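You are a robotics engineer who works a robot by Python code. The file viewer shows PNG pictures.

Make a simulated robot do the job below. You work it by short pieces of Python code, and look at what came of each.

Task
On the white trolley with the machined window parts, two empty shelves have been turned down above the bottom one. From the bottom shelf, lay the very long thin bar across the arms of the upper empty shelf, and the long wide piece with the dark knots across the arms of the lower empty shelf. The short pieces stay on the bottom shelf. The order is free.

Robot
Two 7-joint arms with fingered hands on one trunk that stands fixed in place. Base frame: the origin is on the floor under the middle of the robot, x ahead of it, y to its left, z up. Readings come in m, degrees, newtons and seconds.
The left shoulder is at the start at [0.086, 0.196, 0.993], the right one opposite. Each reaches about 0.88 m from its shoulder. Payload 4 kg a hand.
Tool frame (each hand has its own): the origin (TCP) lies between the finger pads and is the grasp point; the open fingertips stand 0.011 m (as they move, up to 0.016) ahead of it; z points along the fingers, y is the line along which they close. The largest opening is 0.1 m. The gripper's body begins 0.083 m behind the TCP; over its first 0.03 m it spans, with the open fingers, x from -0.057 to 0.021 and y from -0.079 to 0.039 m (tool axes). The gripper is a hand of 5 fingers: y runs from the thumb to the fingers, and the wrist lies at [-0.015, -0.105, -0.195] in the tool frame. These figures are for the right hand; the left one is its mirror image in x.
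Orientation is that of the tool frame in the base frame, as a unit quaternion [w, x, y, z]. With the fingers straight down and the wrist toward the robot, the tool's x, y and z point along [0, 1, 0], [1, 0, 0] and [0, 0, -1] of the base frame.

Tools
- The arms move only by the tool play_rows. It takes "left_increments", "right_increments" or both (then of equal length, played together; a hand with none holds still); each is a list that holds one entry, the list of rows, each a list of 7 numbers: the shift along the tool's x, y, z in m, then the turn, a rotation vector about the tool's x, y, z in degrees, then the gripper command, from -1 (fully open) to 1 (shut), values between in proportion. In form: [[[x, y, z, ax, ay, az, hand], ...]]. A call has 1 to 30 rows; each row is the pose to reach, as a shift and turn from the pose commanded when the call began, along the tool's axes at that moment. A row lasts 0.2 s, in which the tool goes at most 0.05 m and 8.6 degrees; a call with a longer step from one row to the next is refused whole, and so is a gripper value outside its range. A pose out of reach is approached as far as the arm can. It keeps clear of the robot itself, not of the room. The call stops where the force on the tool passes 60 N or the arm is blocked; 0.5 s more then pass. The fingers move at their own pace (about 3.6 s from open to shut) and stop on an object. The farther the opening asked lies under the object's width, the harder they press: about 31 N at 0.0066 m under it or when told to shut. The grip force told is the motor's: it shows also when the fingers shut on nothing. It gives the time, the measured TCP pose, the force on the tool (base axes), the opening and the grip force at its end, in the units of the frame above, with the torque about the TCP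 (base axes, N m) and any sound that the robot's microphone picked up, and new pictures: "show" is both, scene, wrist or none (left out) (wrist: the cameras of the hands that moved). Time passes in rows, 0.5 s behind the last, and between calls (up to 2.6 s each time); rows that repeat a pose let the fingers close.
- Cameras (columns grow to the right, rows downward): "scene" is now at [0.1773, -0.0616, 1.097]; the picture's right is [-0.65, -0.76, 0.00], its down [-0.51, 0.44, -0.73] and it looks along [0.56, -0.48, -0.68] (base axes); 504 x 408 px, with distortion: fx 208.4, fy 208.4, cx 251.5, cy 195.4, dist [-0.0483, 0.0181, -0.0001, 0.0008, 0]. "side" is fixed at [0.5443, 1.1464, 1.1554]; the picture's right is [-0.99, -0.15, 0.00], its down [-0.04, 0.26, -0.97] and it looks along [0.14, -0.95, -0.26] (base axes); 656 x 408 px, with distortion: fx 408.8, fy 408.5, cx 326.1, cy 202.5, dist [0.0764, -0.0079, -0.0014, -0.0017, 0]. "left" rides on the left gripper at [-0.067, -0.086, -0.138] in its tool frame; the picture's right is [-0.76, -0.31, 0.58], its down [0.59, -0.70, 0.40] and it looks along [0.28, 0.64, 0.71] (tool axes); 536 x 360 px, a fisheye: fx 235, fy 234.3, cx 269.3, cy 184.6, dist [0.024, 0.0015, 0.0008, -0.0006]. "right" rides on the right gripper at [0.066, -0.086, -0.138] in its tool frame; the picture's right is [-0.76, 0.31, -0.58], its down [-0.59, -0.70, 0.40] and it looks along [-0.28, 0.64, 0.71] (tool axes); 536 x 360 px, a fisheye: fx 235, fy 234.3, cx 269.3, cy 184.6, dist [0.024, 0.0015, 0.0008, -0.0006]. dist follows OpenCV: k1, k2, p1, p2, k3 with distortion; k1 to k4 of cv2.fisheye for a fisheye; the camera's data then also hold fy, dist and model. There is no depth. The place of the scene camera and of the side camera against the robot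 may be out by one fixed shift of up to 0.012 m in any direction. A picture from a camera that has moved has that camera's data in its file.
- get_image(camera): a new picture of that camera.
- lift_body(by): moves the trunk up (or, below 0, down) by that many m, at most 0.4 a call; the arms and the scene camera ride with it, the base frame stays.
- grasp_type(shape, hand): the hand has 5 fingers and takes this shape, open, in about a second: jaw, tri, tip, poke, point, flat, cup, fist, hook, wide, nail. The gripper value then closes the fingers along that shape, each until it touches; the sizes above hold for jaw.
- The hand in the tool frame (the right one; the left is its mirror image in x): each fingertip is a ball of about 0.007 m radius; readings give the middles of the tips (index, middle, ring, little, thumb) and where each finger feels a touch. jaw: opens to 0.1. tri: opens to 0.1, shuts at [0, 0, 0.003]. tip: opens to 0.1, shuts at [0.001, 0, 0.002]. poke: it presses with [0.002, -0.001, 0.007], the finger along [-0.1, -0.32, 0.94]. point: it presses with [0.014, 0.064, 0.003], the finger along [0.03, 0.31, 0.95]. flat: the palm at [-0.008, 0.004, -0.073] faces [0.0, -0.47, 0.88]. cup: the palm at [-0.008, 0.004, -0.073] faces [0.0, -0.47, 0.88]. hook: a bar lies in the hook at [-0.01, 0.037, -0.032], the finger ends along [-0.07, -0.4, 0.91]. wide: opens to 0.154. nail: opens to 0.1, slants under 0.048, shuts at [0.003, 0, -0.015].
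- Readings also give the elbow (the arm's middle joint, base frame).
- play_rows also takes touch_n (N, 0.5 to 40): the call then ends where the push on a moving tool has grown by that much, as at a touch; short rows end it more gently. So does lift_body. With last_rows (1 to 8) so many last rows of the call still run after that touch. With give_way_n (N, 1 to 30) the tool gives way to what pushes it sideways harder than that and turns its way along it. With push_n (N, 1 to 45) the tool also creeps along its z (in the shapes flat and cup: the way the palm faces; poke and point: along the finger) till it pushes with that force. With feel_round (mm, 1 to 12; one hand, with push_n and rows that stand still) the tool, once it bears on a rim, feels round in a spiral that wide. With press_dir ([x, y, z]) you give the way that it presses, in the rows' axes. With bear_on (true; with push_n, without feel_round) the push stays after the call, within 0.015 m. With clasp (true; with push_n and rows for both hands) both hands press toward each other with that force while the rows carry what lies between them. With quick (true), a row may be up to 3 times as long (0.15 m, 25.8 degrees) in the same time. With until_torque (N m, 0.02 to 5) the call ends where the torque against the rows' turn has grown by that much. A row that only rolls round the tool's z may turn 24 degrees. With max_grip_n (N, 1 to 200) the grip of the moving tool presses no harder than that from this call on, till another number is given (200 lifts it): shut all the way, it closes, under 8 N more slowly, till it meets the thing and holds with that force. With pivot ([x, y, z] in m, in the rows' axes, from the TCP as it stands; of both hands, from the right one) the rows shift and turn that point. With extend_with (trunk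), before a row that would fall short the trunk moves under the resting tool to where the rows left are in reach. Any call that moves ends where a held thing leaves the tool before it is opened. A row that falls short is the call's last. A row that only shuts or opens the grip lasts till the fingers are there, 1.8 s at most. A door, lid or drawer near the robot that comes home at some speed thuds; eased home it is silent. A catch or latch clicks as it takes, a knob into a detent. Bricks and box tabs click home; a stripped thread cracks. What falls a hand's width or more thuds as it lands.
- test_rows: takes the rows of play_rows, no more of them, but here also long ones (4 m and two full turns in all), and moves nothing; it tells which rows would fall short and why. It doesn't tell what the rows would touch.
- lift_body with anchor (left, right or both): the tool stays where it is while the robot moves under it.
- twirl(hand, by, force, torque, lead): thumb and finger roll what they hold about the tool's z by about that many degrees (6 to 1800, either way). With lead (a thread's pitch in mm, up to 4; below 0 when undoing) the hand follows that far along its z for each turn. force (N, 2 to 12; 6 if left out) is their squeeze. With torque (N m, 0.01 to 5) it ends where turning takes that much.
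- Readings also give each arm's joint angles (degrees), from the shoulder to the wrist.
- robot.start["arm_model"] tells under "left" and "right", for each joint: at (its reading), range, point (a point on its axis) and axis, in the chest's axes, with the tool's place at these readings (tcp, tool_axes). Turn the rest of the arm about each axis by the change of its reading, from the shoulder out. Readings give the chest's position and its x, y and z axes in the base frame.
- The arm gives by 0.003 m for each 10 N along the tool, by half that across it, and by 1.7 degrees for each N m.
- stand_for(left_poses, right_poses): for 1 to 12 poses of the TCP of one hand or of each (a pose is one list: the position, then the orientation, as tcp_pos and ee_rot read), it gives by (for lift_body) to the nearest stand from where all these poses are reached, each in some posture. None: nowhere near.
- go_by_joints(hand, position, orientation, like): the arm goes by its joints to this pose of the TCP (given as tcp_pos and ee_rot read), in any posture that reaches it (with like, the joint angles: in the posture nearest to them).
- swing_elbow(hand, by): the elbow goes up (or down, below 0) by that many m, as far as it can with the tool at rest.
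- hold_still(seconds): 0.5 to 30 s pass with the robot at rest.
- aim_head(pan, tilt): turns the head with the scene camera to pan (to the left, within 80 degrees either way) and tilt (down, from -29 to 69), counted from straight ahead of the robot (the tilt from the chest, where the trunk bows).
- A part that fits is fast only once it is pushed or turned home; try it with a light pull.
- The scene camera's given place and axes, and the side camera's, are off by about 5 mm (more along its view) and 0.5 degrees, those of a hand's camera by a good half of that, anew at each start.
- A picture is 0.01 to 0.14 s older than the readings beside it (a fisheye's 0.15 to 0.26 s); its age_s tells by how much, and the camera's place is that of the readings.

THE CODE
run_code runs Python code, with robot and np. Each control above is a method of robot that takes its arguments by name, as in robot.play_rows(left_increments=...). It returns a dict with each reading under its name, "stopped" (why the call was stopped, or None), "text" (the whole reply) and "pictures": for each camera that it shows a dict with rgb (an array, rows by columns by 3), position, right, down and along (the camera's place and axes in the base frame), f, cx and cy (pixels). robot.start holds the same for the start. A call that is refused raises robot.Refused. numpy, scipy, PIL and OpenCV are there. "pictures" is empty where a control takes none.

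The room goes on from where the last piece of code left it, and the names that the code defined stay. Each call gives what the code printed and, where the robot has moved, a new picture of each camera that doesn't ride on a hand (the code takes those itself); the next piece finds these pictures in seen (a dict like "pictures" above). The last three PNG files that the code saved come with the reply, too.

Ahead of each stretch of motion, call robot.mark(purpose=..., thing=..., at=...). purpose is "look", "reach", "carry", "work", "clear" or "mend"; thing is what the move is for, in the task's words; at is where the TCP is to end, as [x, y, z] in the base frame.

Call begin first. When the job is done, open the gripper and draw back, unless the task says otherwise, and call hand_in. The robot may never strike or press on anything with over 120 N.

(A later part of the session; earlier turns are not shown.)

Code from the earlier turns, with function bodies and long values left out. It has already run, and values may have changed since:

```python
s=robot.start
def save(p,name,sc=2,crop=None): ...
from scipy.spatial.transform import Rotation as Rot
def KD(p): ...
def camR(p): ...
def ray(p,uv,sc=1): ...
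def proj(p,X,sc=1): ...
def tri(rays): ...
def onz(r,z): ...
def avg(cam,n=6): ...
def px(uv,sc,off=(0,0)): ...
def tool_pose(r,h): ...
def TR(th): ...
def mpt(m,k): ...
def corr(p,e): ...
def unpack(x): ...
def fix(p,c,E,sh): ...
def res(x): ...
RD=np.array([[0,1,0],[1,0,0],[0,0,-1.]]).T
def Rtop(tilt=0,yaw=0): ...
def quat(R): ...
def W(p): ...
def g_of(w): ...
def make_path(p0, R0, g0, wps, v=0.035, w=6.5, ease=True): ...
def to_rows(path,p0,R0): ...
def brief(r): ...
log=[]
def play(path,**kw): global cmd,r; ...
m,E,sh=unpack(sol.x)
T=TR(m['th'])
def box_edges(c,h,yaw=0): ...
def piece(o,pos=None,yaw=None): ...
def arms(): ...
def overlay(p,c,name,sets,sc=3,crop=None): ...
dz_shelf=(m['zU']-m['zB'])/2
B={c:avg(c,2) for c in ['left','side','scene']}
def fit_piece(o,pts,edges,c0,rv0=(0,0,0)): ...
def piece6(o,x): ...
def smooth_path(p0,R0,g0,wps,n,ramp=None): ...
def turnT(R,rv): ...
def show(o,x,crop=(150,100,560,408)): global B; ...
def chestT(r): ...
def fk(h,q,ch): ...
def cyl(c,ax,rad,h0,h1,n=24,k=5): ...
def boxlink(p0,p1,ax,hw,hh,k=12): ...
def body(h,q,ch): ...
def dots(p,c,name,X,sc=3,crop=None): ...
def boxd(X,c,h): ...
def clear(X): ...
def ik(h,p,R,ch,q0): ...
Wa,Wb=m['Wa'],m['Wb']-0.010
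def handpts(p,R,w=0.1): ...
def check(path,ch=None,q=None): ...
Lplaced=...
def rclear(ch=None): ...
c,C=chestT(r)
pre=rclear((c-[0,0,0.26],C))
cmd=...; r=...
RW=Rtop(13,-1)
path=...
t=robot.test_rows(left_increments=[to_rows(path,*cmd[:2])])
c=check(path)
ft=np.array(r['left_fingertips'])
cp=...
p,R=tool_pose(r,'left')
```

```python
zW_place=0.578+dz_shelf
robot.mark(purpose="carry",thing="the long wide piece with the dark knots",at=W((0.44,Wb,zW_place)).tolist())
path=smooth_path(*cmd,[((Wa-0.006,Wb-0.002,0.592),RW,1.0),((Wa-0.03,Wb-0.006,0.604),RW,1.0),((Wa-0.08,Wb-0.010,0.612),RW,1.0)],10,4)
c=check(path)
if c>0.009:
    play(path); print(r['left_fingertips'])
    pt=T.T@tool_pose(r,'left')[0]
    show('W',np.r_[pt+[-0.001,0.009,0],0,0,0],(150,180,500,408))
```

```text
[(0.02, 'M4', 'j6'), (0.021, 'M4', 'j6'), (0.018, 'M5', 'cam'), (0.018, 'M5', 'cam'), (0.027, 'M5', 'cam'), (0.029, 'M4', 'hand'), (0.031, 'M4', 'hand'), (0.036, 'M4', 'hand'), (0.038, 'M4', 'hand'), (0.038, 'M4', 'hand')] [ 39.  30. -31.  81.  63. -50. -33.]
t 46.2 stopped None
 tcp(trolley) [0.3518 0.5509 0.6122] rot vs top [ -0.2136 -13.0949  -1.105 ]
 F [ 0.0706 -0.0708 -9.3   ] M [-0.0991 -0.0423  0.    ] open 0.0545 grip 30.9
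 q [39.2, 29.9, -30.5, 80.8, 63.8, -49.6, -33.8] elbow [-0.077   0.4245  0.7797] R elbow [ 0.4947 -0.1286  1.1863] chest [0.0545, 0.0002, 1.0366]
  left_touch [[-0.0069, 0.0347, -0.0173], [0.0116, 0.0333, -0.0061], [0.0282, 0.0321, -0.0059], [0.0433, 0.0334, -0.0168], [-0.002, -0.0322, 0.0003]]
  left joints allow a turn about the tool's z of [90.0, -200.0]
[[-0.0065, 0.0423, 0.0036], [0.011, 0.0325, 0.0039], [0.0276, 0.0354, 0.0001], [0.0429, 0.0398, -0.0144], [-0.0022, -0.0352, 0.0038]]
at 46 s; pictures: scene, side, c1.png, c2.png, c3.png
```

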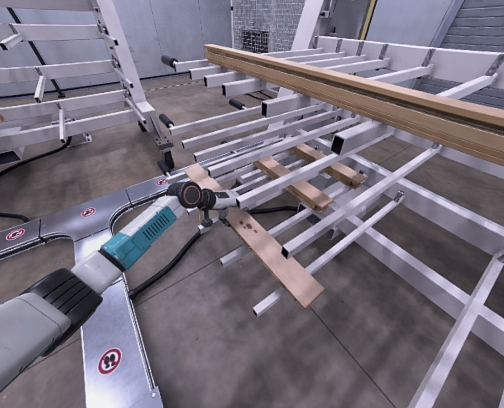

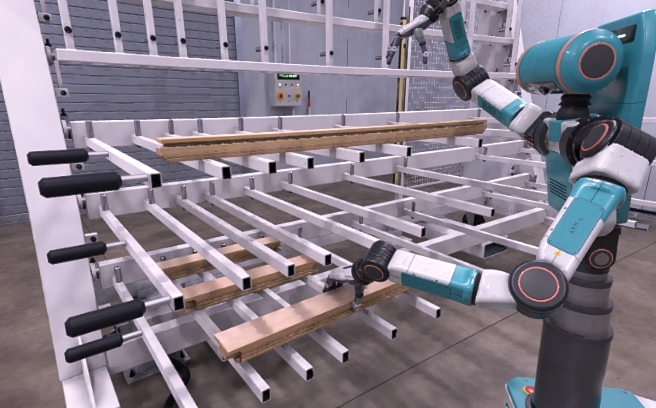

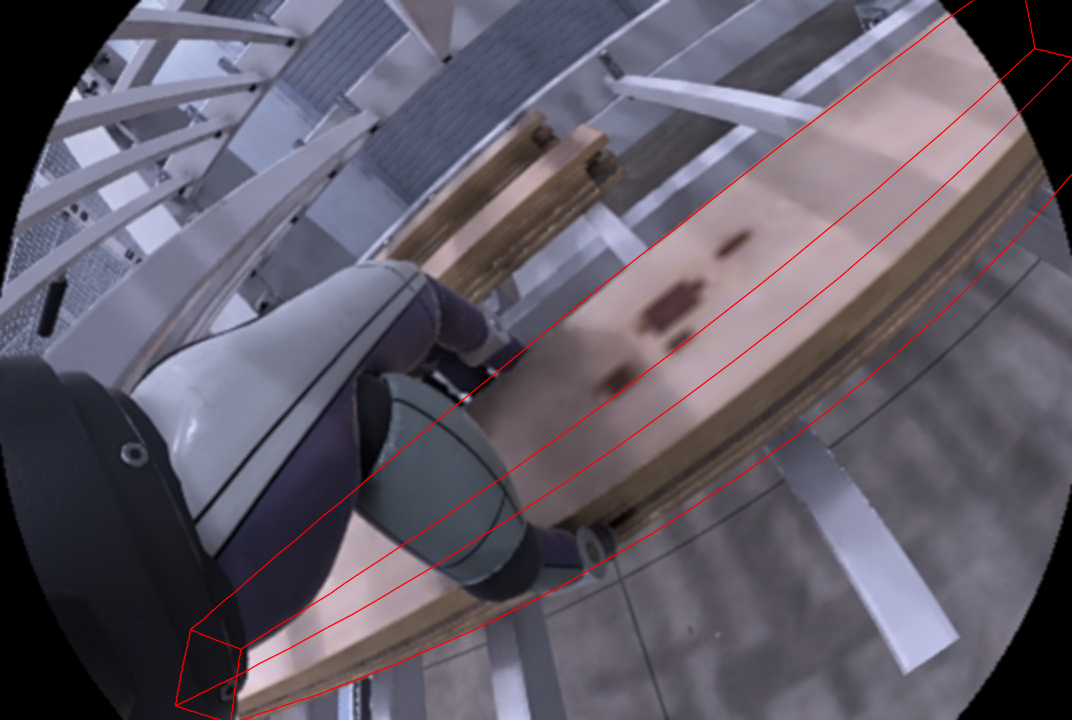

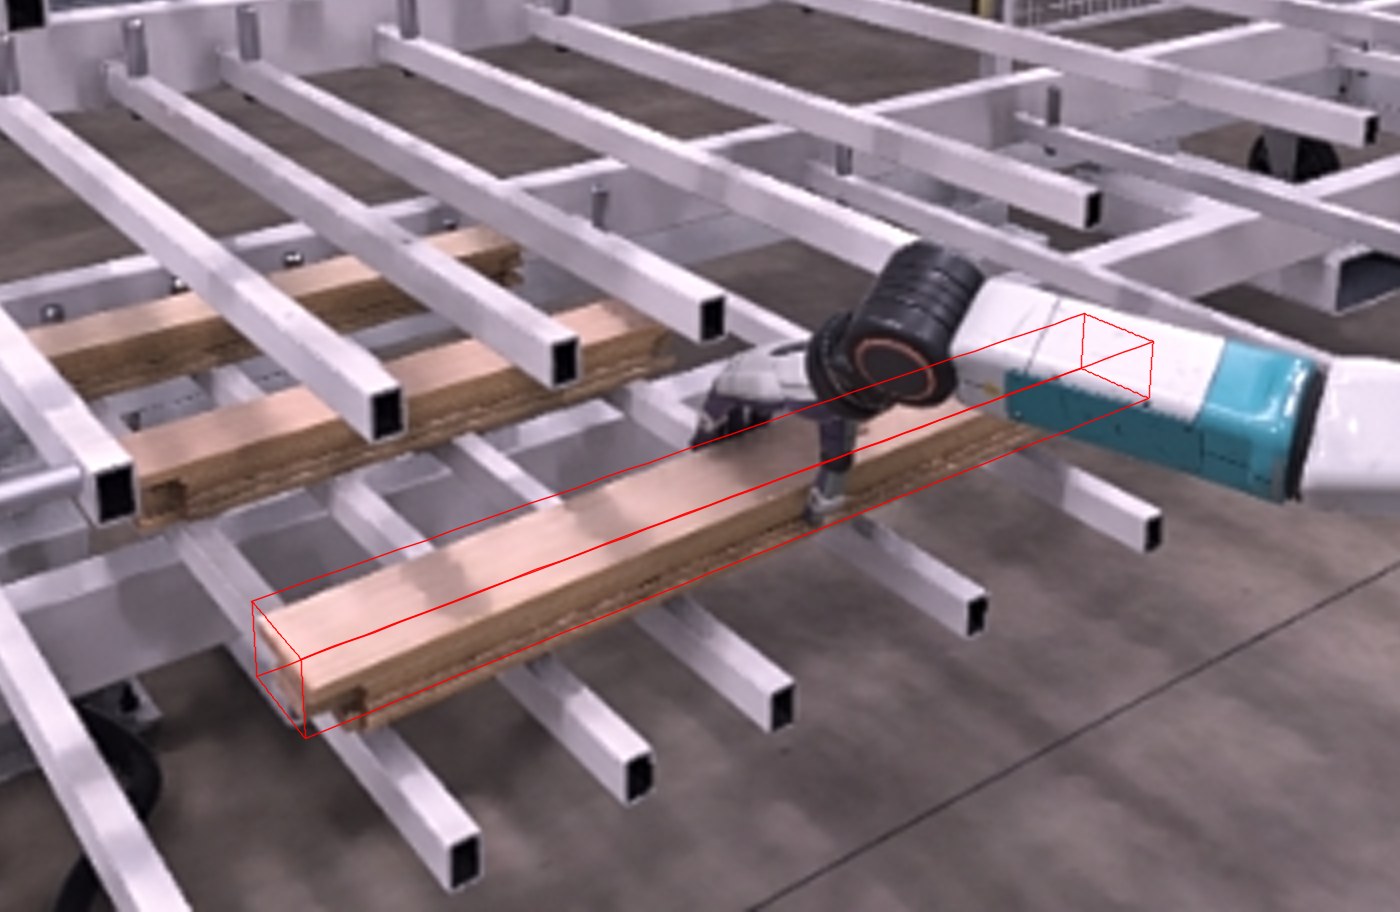

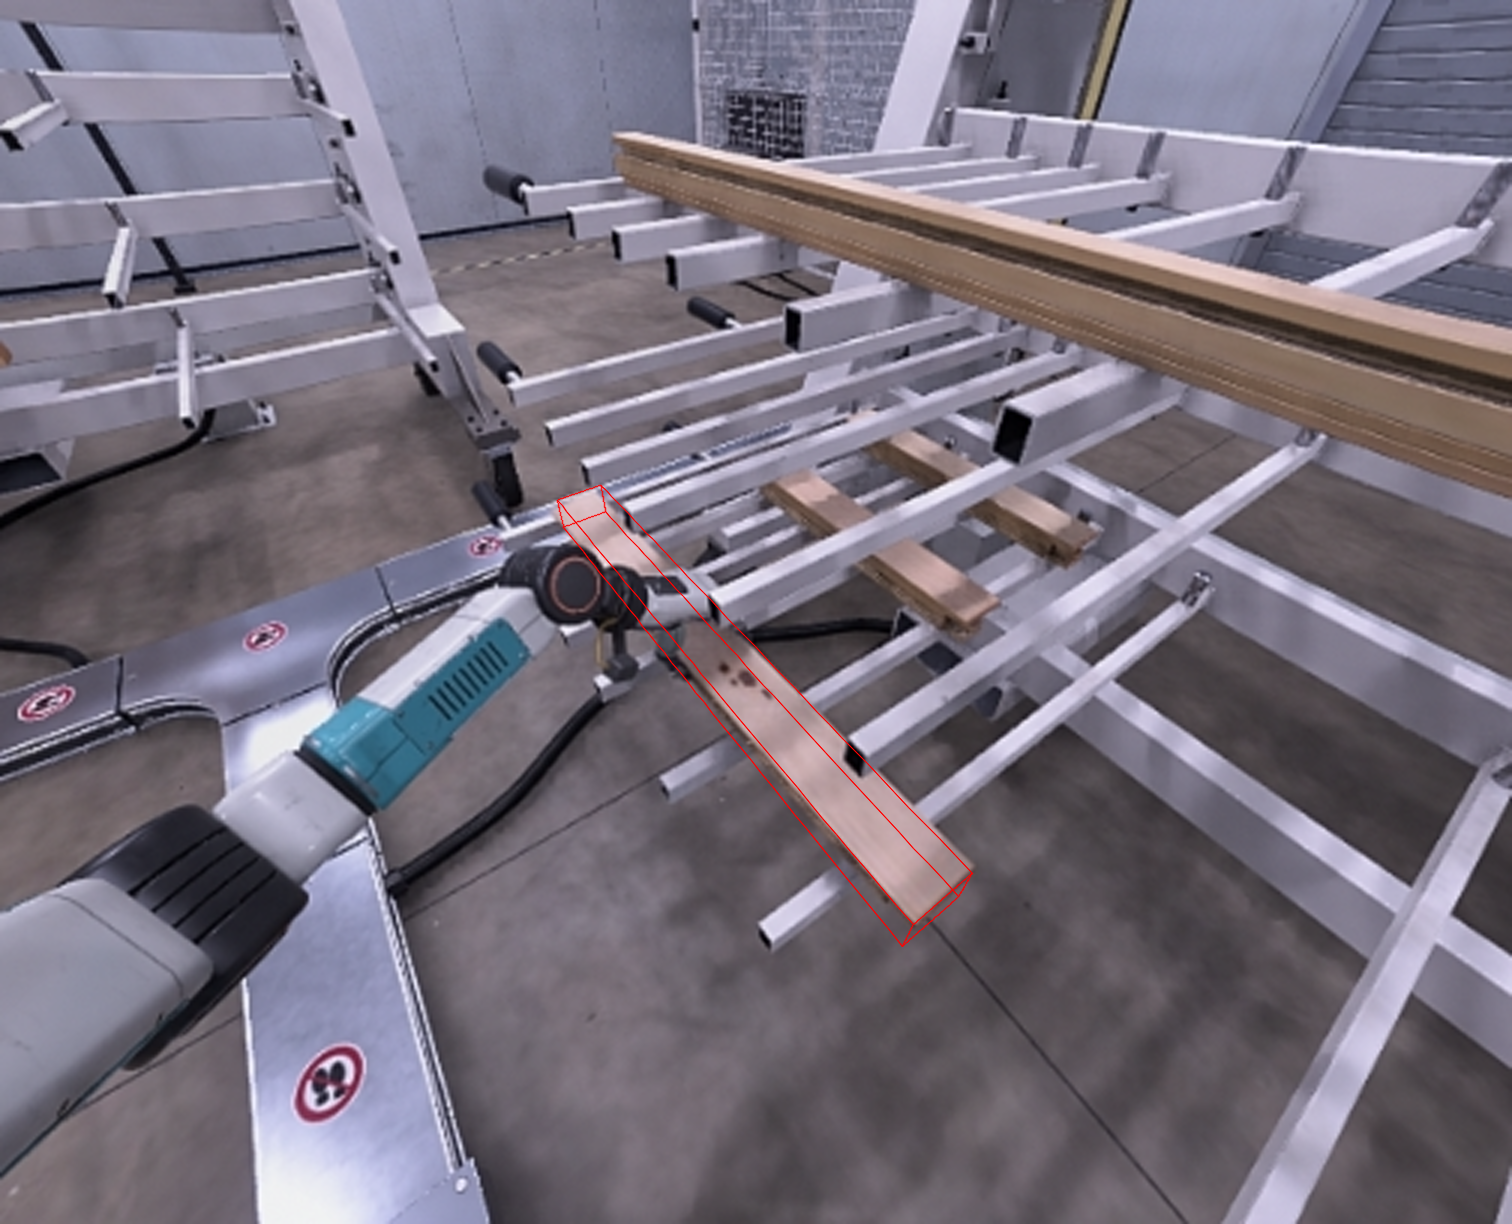

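```python
xW=fit_piece('W',[(B['side'],'side','fl',px((259,618),4,(150,180))),(B['side'],'side','nl',px((310,690),4,(150,180))),
 (B['scene'],'scene','nl',px((555,508),3)),(B['scene'],'scene','fl',px((596,491),3)),(B['scene'],'scene','fr',px((974,869),3)),(B['scene'],'scene','nr',px((915,924),3))],
 [(B['left'],'left','f',px((945,12),2)),(B['left'],'left','f',px((640,256),2)),(B['left'],'left','f',px((480,392),2)),(B['left'],'left','f',px((345,510),2)),(B['left'],'left','n',px((1020,132),2)),(B['left'],'left','n',px((780,360),2)),(B['left'],'left','n',px((560,519),2)),(B['left'],'left','n',px((250,682),2))],pt)
print(np.array(r['chest axes']),rclear())
Rc=T@Rot.from_rotvec(xW[3:]).inv().as_matrix()@T.T
RW2=Rc@RW; RWh=T@Rot.from_rotvec(xW[3:]*0.4).inv().as_matrix()@T.T@RW
print(np.degrees(Rot.from_matrix(T.T@RW2@RD.T).as_rotvec()))
bW=0.552
path=smooth_path(*cmd,[((0.27,bW,0.635),RW,1.0),((0.228,bW,0.70),RWh,1.0),((0.228,bW,0.79),RWh,1.0),((0.275,bW,0.848),RW2,1.0),((0.36,bW,0.846),RW2,1.0),((0.425,bW,0.826),RW2,1.0)],26,5)
t=robot.test_rows(left_increments=[to_rows(path,*cmd[:2])]); print(t['text'])
c=check(path)
p,R=tool_pose(r,'left')
Xw=np.vstack([np.linspace(a,b,60) for a,b in piece6('W',xW)])@T.T; Xt=(Xw-p)@R
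print([(round(float(clear(pp+Xt@RR.T)[0]),3)) for pp,RR,g in path])
```

```text
centre [0.3507 0.5589 0.6076] rot [-0.9568 -7.0783  0.4824] res [-0.5 -0.6 -0.5 -0.5  0.2  0.6  0.5 -0.4 -0.3  0.5 -0.8  1.  -0.2 -0.8  0.   0.9 -0.3  1.3  0.8 -3.6 -1.2]
[[ 0.9836  0.     -0.1806]
 [ 0.      1.     -0.0002]
 [ 0.1806  0.0002  0.9836]] ({'elb': 0.059, 'upper': 0.03}, (np.float64(0.06197669375302512), 'U7'))
[ 0.7215 -5.9124 -1.5726]
every row is in reach
left fingertips at the last pose, as now bent (base frame): [[0.716, 0.057, 0.827], [0.722, 0.075, 0.825], [0.736, 0.084, 0.83], [0.748, 0.094, 0.844], [0.666, 0.115, 0.818]]
[(0.038, 'M4', 'hand'), (0.037, 'M4', 'hand'), (0.04, 'M4', 'hand'), (0.046, 'M4', 'hand'), (0.041, 'M4', 'hand'), (0.043, 'M4', 'hand'), (0.049, 'M4', 'hand'), (0.06, 'M4', 'hand'), (0.066, 'M4', 'hand'), (0.064, 'M4', 'hand'), (0.062, 'M4', 'hand'), (0.059, 'M4', 'hand'), (0.059, 'M4', 'hand'), (0.06, 'M4', 'hand'), (0.061, 'M4', 'hand'), (0.066, 'M4', 'hand'), (0.069, 'M4', 'hand'), (0.067, 'M4', 'hand'), (0.062, 'U4', 'hand'), (0.052, 'U4', 'hand'), (0.048, 'U4', 'hand'), (0.037, 'U4', 'hand'), (0.038, 'U4', 'hand'), (0.038, 'U4', 'hand'), (0.034, 'U4', 'hand'), (0.034, 'U4', 'hand')] [ 68.  25. -37.  81.  60. -75. -13.]
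[0.022, 0.023, 0.026, 0.031, 0.039, 0.049, 0.069, 0.067, 0.06, 0.054, 0.052, 0.051, 0.049, 0.048, 0.042, 0.04, 0.041, 0.04, 0.04, 0.039, 0.038, 0.035, 0.03, 0.024, 0.02, 0.018]
at 46 s; pictures: scene, side
```

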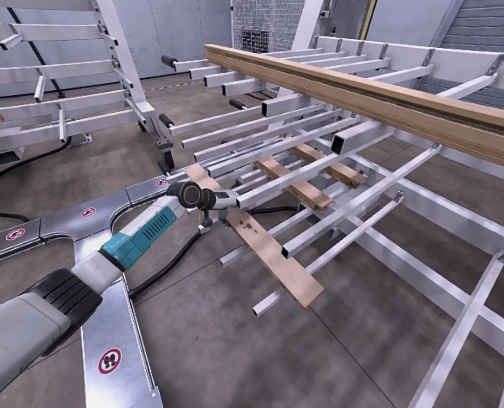

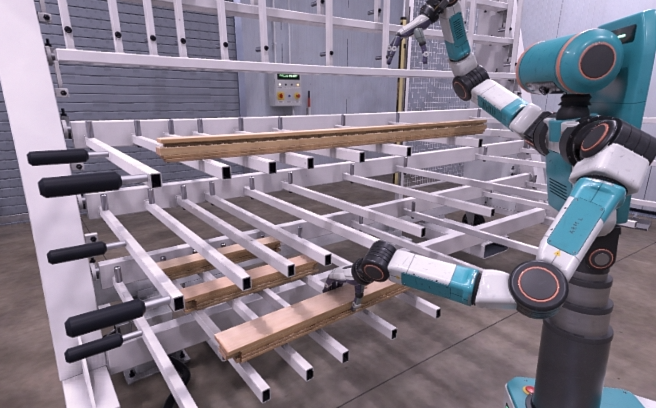

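```python
robot.mark(purpose="carry",thing="the long wide piece with the dark knots",at=W((0.425,bW,0.807)).tolist())
play(path); print(r['left_fingertips'],rclear())
pt=T.T@tool_pose(r,'left')[0]
show('W',np.r_[pt+[-0.0015,0.008,-0.0045],0,0,0],(100,90,500,340))
```

```text
t 52.3 stopped None
 tcp(trolley) [0.4249 0.5517 0.8249] rot vs top [ 0.8185 -5.802  -1.7284]
 F [ 0.7078  0.4231 -9.4   ] M [-0.0849 -0.0564  0.    ] open 0.0532 grip 30.5
 q [67.9, 25.5, -37.7, 81.5, 60.5, -74.6, -13.3] elbow [0.022  0.482  0.8824] R elbow [ 0.4947 -0.1286  1.1863] chest [0.0546, 0.0001, 1.0366]
  left_touch [[-0.0081, 0.0346, -0.0172], [0.011, 0.0341, -0.0056], [0.0279, 0.033, -0.0055], [0.0428, 0.0342, -0.0173], [-0.0007, -0.0306, 0.0002]]
  left joints allow a turn about the tool's z of [70.0, -160.0]
[[-0.0065, 0.0423, 0.0036], [0.0113, 0.0341, 0.004], [0.0277, 0.0367, 0.0005], [0.0432, 0.0401, -0.0143], [-0.001, -0.0342, 0.0024]] ({'elb': 0.059, 'upper': 0.03}, (np.float64(0.061886293253403786), 'U7'))
at 52 s; pictures: scene, side, c1.png, c2.png, c3.png
```

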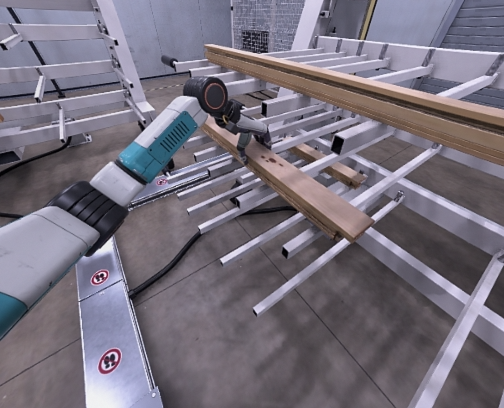

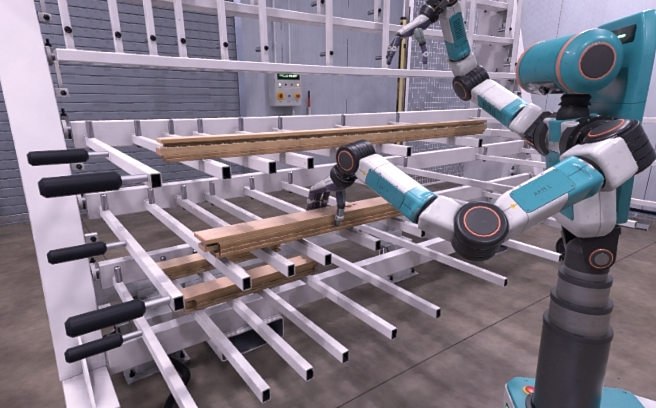

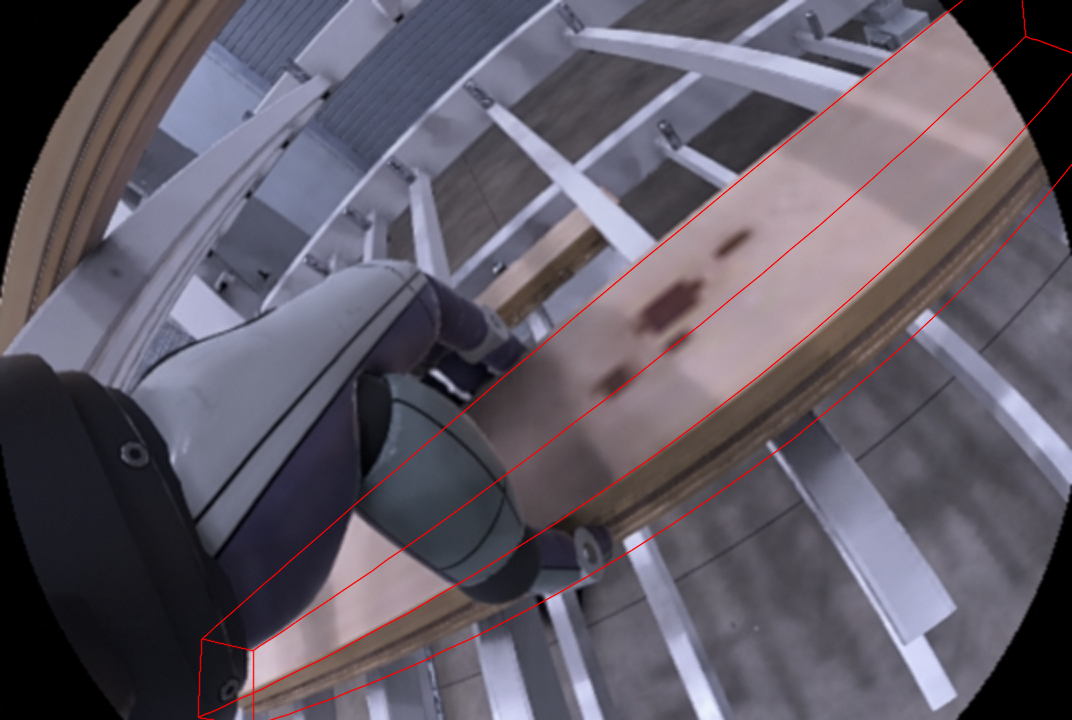

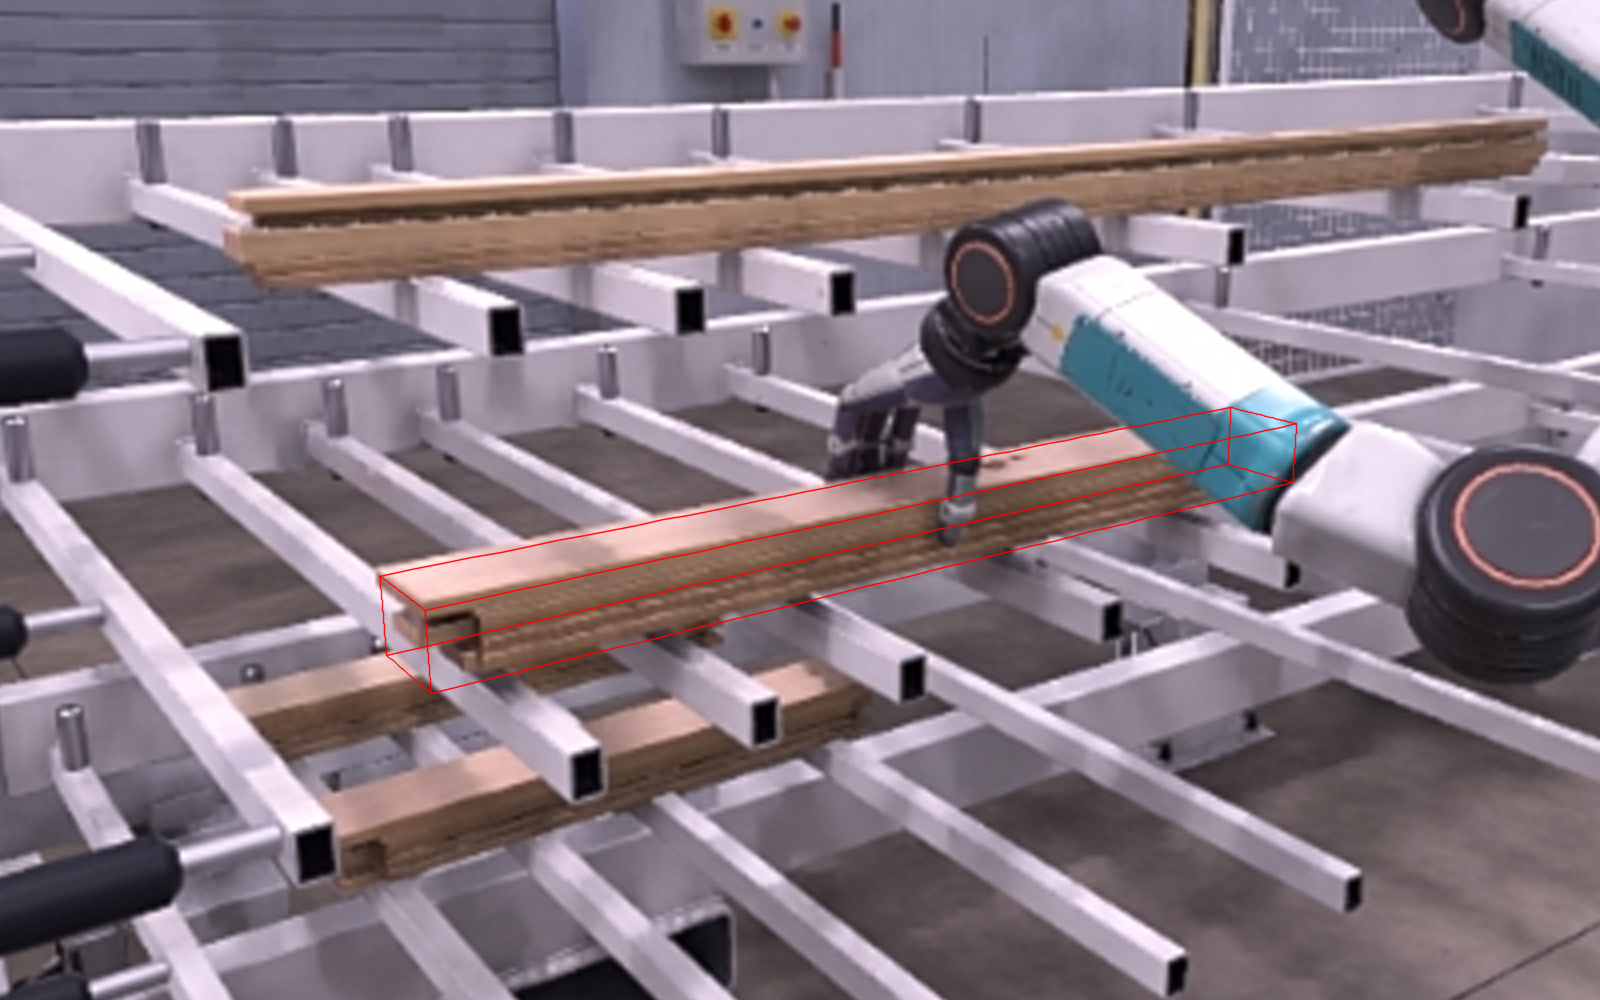

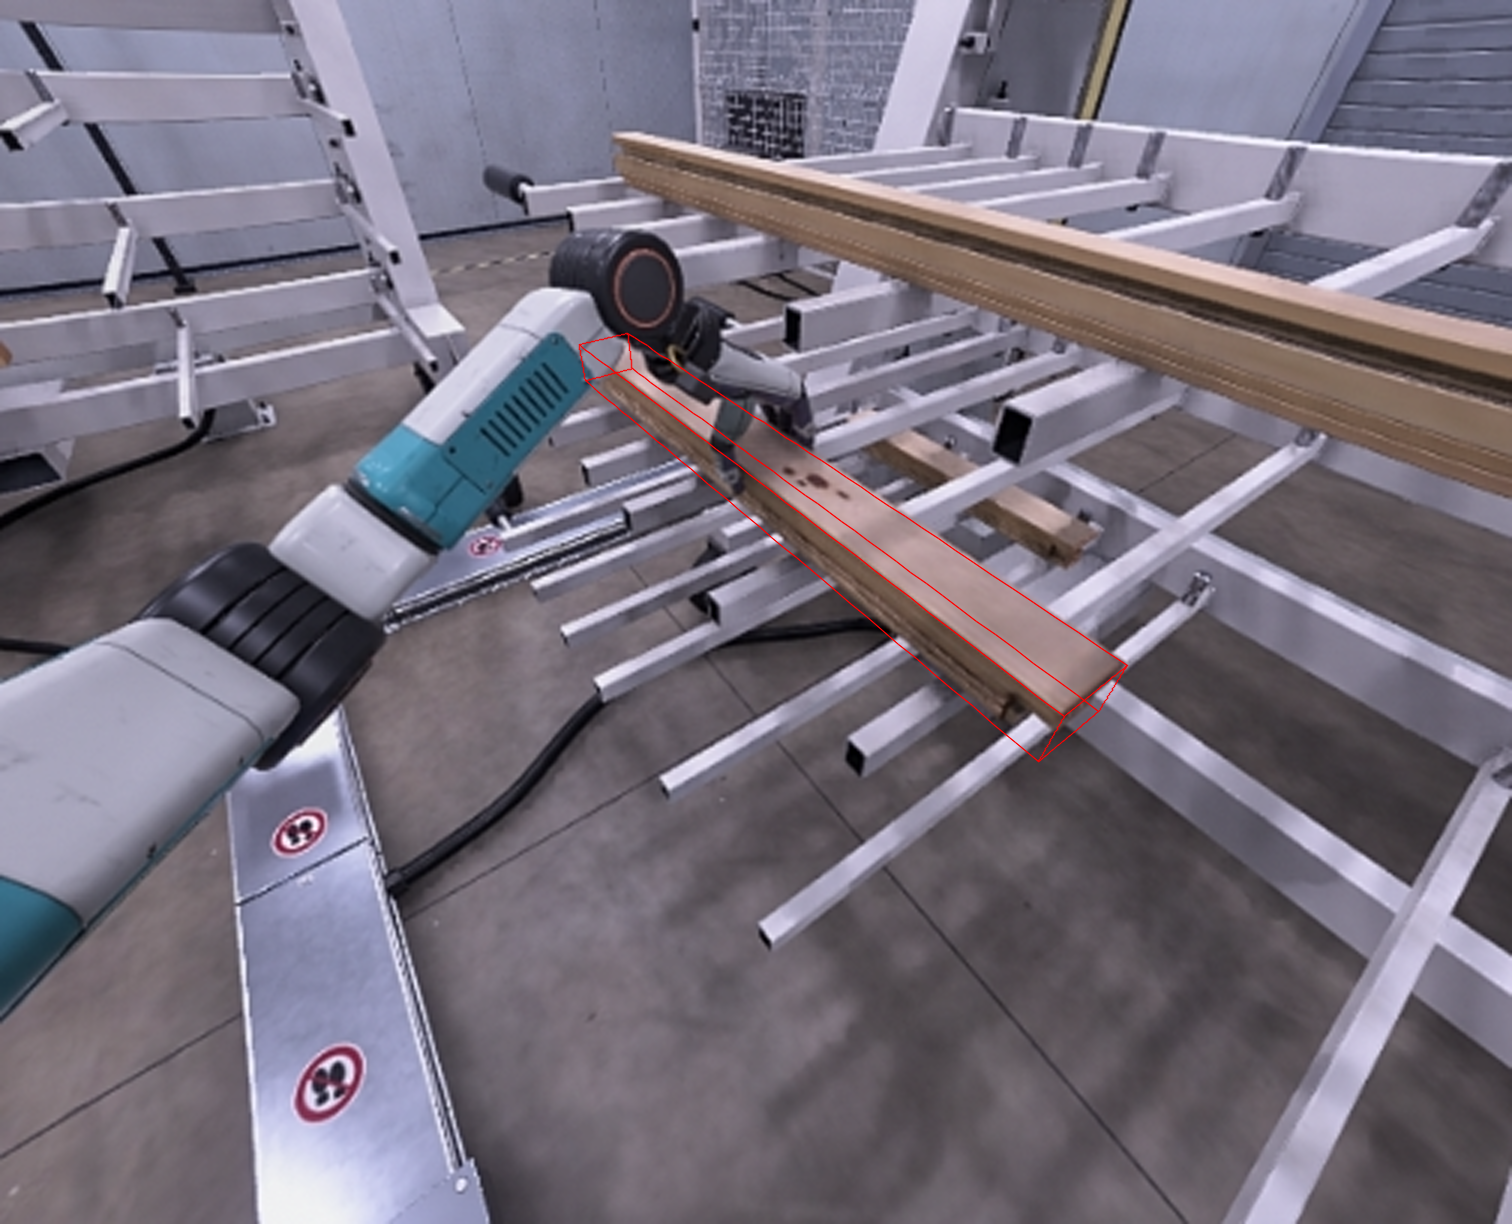

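```python
RW3=turnT(RW2,[-0.4,0,0])
path=smooth_path(*cmd,[((0.426,bW+0.010,0.818),RW3,1.0),((0.426,bW+0.012,0.811),RW3,1.0),((0.426,bW+0.012,0.800),RW3,1.0)],10,2)
if check(path)>0.015:
    robot.mark(purpose="carry",thing="the long wide piece with the dark knots",at=W((0.426,bW+0.012,0.807)).tolist())
    play(path,touch_n=9)
    pt=T.T@tool_pose(r,'left')[0]
    Wplaced=np.r_[pt[0]-0.0015,pt[1]+0.008,m['zM']+0.04]
    show('W',np.r_[Wplaced,0,0,0],(100,90,500,340))
```

```text
[(0.033, 'U4', 'hand'), (0.031, 'U4', 'hand'), (0.03, 'U4', 'hand'), (0.03, 'U4', 'hand'), (0.032, 'U4', 'hand'), (0.029, 'M4', 'hand'), (0.026, 'M4', 'hand'), (0.023, 'M4', 'hand'), (0.021, 'M4', 'hand'), (0.02, 'M4', 'hand')] [ 67.  25. -38.  78.  61. -72. -17.]
t 54.9 stopped stopped in row 10 (left hand): the force on the tool changed by as much as was asked; the commanded pose now lies on the row's line, as far along as the tool got
 tcp(trolley) [0.4261 0.5645 0.807 ] rot vs top [ 0.5368 -6.182  -1.4727]
 F [ 0.0024  1.4142 -4.6   ] M [-0.0779 -0.0494  0.04  ] open 0.0534 grip 30.5
 q [66.9, 25.3, -37.3, 78.3, 61.0, -72.4, -16.3] elbow [0.0213 0.4795 0.8768] R elbow [ 0.4947 -0.1286  1.1863] chest [0.0542, 0.0001, 1.0366]
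  left_touch [[-0.0074, 0.035, -0.018], [0.011, 0.0338, -0.007], [0.0277, 0.0336, -0.0072], [0.0426, 0.0337, -0.0172], [-0.0001, -0.0302, -0.0005]]
  left joints allow a turn about the tool's z of [60.0, -110.0]
  stopped in row 10 (left hand) the force on the tool changed by as much as was asked; the commanded pose now lies on the row's line, as far along as the tool got
at 55 s; pictures: scene, side, c1.png, c2.png, c3.png
```

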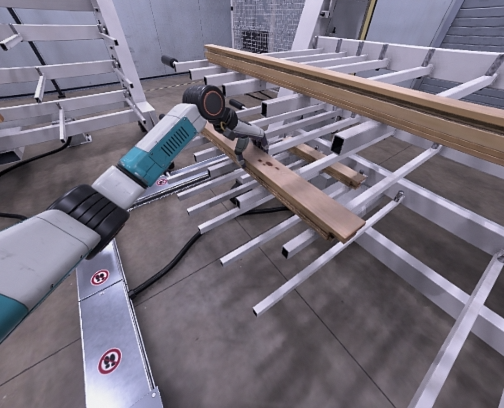

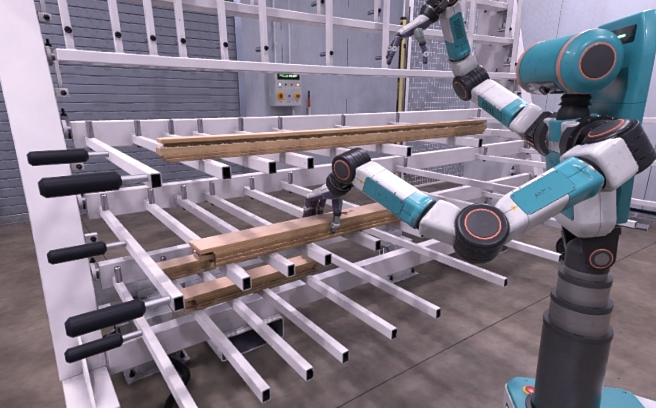

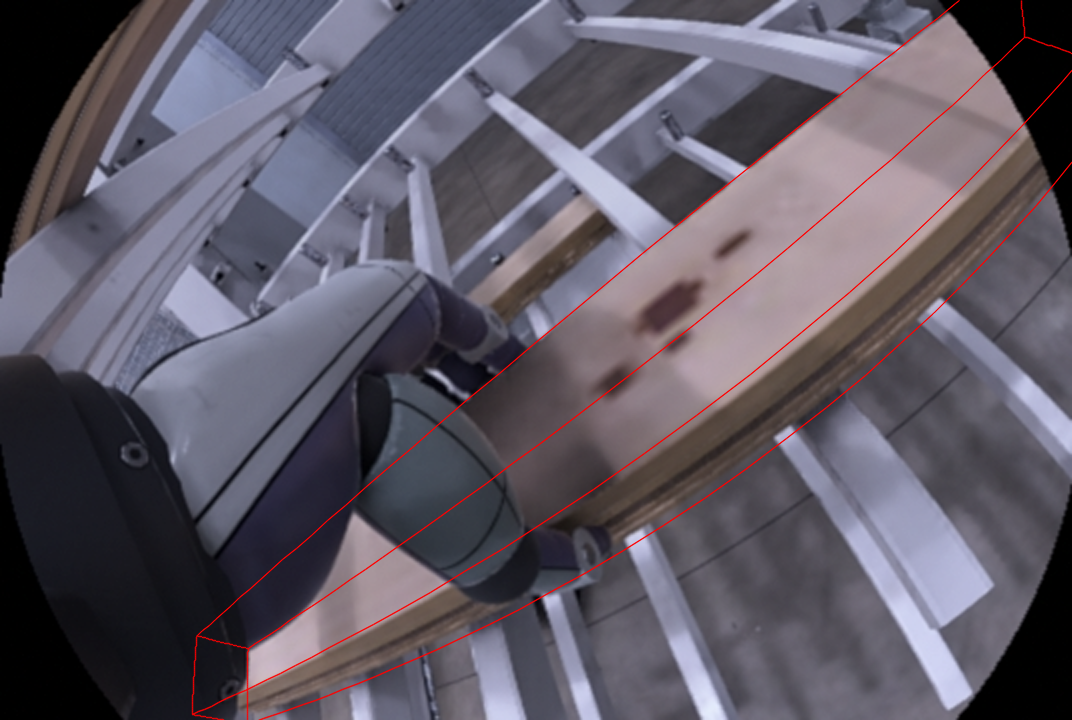

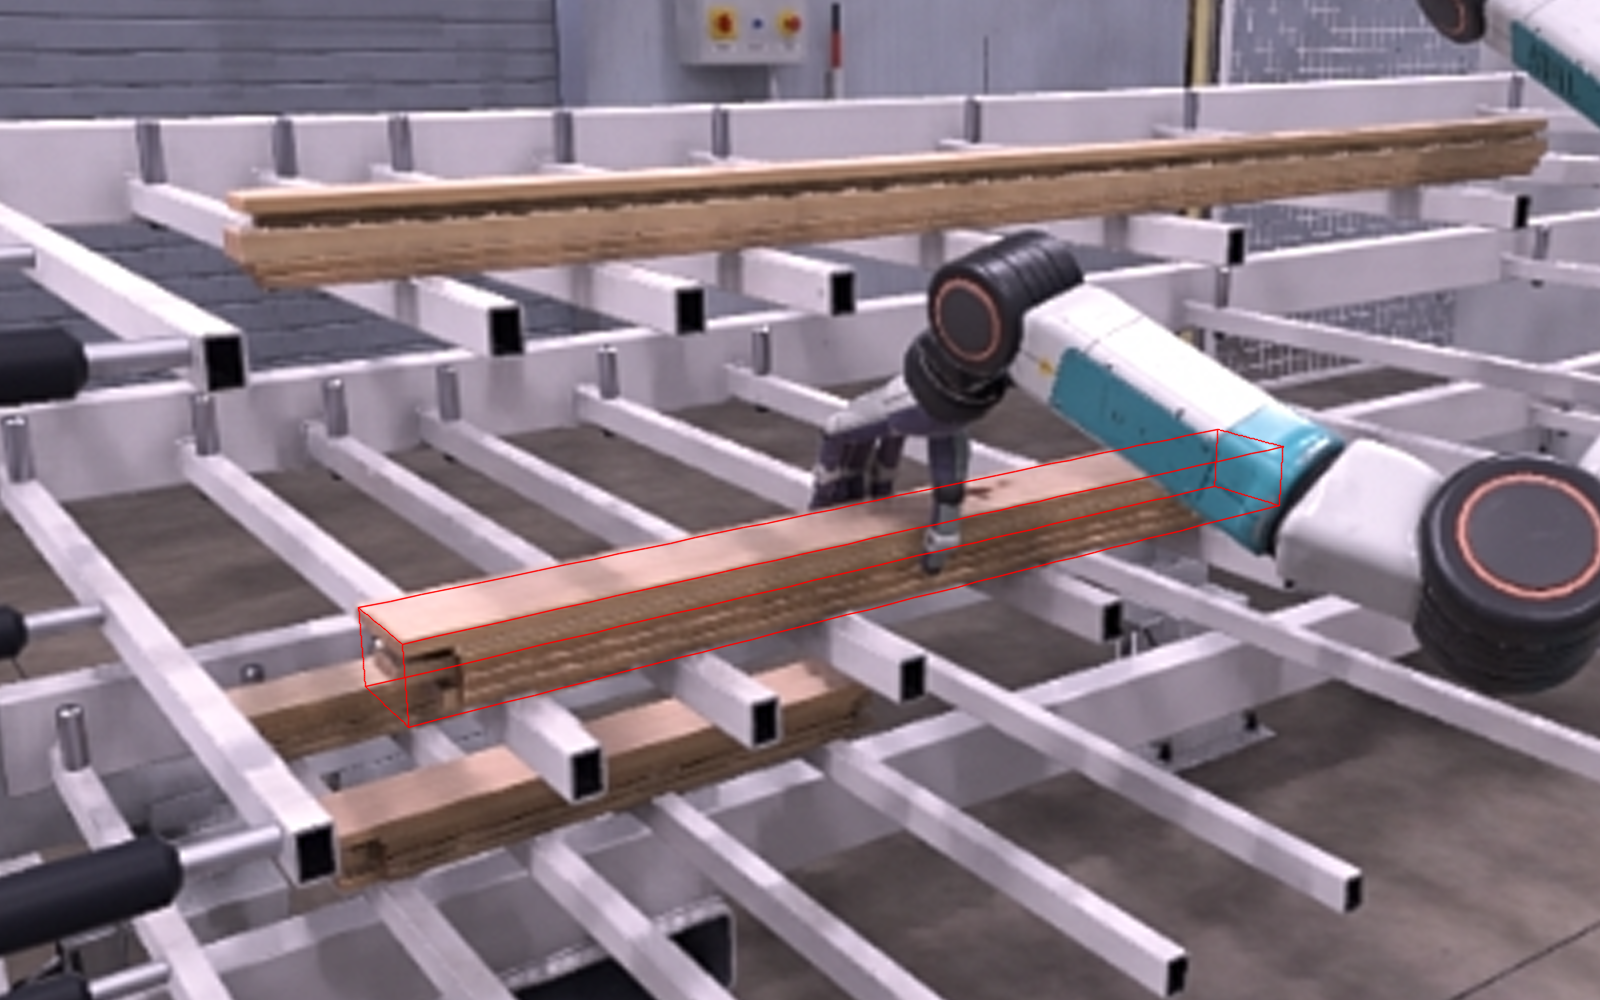

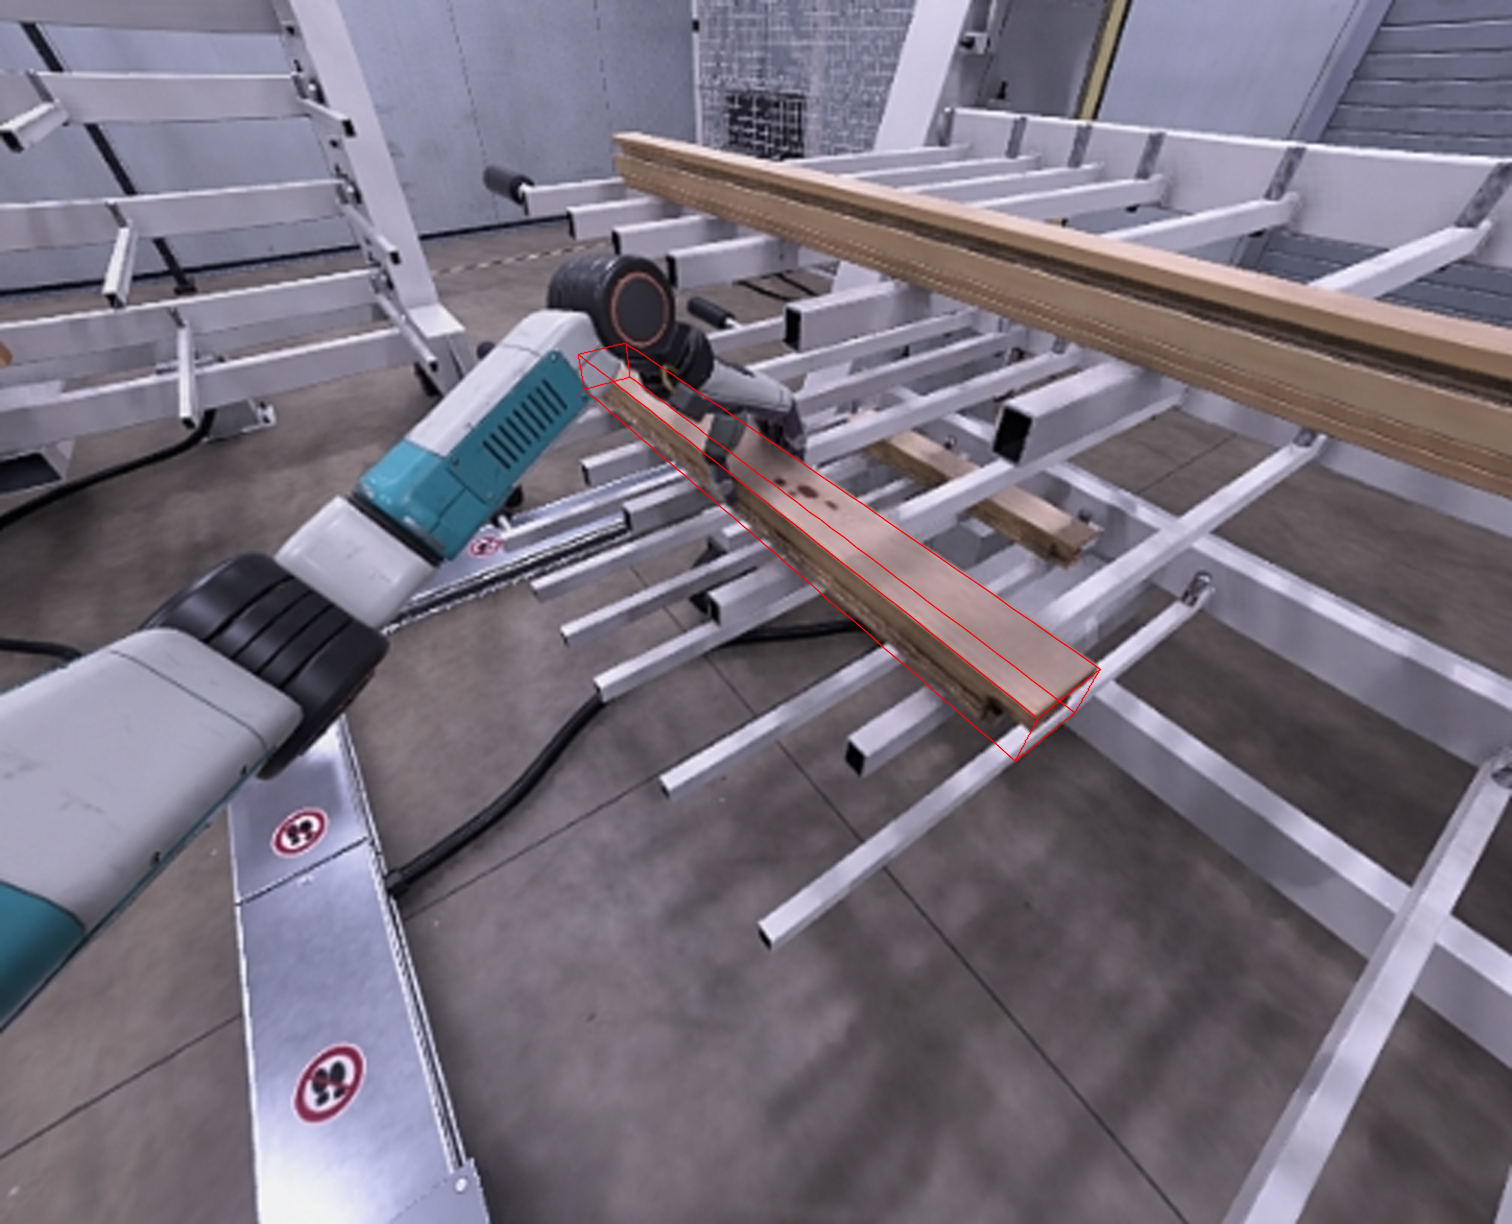

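```python
p0=cmd[0]+np.array([0,0,-0.001]); pt=T.T@p0
out=smooth_path(p0,cmd[1],-1.0,[((pt[0]-0.003,pt[1]-0.004,0.826),Rtop(15,-1),-1.0),((pt[0]-0.013,pt[1]-0.008,0.843),Rtop(22),-1.0),((0.35,0.55,0.857),Rtop(24),-1.0),((0.20,0.54,0.89),Rtop(20),-1.0)],14,4)
t=robot.test_rows(left_increments=[to_rows(out,*cmd[:2])]); print(t['text'])
c=check(out); ft=np.array(s['left_fingertips'])
cp=[round(float(boxd((p+ft@R.T)@T,Wplaced,np.array([0.0345,0.35,0.024]))-0.007),3) for p,R,g in out]; print(cp)
if 'every row is in reach' in t['text'] and c>0.015 and min(cp)>0.007:
    robot.mark(purpose="clear",thing="the long wide piece with the dark knots",at=out[-1][0].tolist())
    play([(p0,cmd[1],1.0),(p0,cmd[1],-1.0)])
    if r['left_opening']>0.094 and not r['stopped']:
        play(out); print(rclear())
        B={c:avg(c,3) for c in ['side','scene','right']}
        cur=[(piece6('W',np.r_[Wplaced,0,0,0])+piece6('L',np.r_[Lplaced,0,0,0]),(255,0,0))]
        overlay(B['side'],'side','c1.png',cur,3,(60,60,600,408)); overlay(B['scene'],'scene','c2.png',cur,3); overlay(B['right'],'right','c3.png',cur,2)
print([ (x['t'],k,x[k]) for x in log for k in x if 'sound' in k or 'heard' in k])
```

```text
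every row is in reach
left fingertips at the last pose, as now bent (base frame): [[0.548, 0.209, 0.902], [0.555, 0.226, 0.898], [0.568, 0.237, 0.902], [0.577, 0.249, 0.917], [0.502, 0.264, 0.876]]
[(0.03, 'M4', 'hand'), (0.038, 'M4', 'hand'), (0.045, 'U4', 'hand'), (0.038, 'U4', 'hand'), (0.04, 'U4', 'hand'), (0.041, 'U4', 'hand'), (0.052, 'U4', 'hand'), (0.062, 'U4', 'hand'), (0.073, 'U4', 'hand'), (0.091, 'U4', 'hand'), (0.109, 'U4', 'hand'), (0.126, 'U4', 'hand'), (0.135, 'M4', 'hand'), (0.138, 'M4', 'hand')] [ 32.  59.  -3. 120.  85. -66. -12.]
[0.013, 0.013, 0.013, 0.018, 0.029, 0.036, 0.042, 0.049, 0.065, 0.086, 0.109, 0.13, 0.144, 0.149]
t 57.3 stopped None
 tcp(trolley) [0.4259 0.5648 0.8059] rot vs top [ 0.6427 -6.2258 -1.4727]
 F [ 1.8377 -0.4274  0.2   ] M [-0.0282  0.0283  0.02  ] open 0.0999 grip 0.0
 q [66.8, 25.3, -37.4, 78.1, 61.0, -72.2, -16.6] elbow [0.0213 0.4795 0.8768] R elbow [ 0.4947 -0.1286  1.1863] chest [0.0542, 0.0008, 1.0387]
  left joints allow a turn about the tool's z of [60.0, -150.0]
t 60.5 stopped None
 tcp(trolley) [0.2001 0.5405 0.8928] rot vs top [ -0.4536 -20.0103  -0.0903]
 F [-0.4953 -0.2113 -0.7   ] M [0. 0. 0.] open 0.0999 grip 0.0
 q [32.7, 60.1, -4.0, 119.4, 85.8, -64.8, -12.3] elbow [-0.2335  0.4672  0.8855] R elbow [ 0.4947 -0.1286  1.1863] chest [0.0542, 0.0009, 1.0387]
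  left joints allow a turn about the tool's z of [180.0, -160.0]
({'elb': 0.061, 'upper': 0.032}, (np.float64(0.06314276011656783), 'U7'))
[]
at 61 s; pictures: scene, side, c1.png, c2.png, c3.png
```

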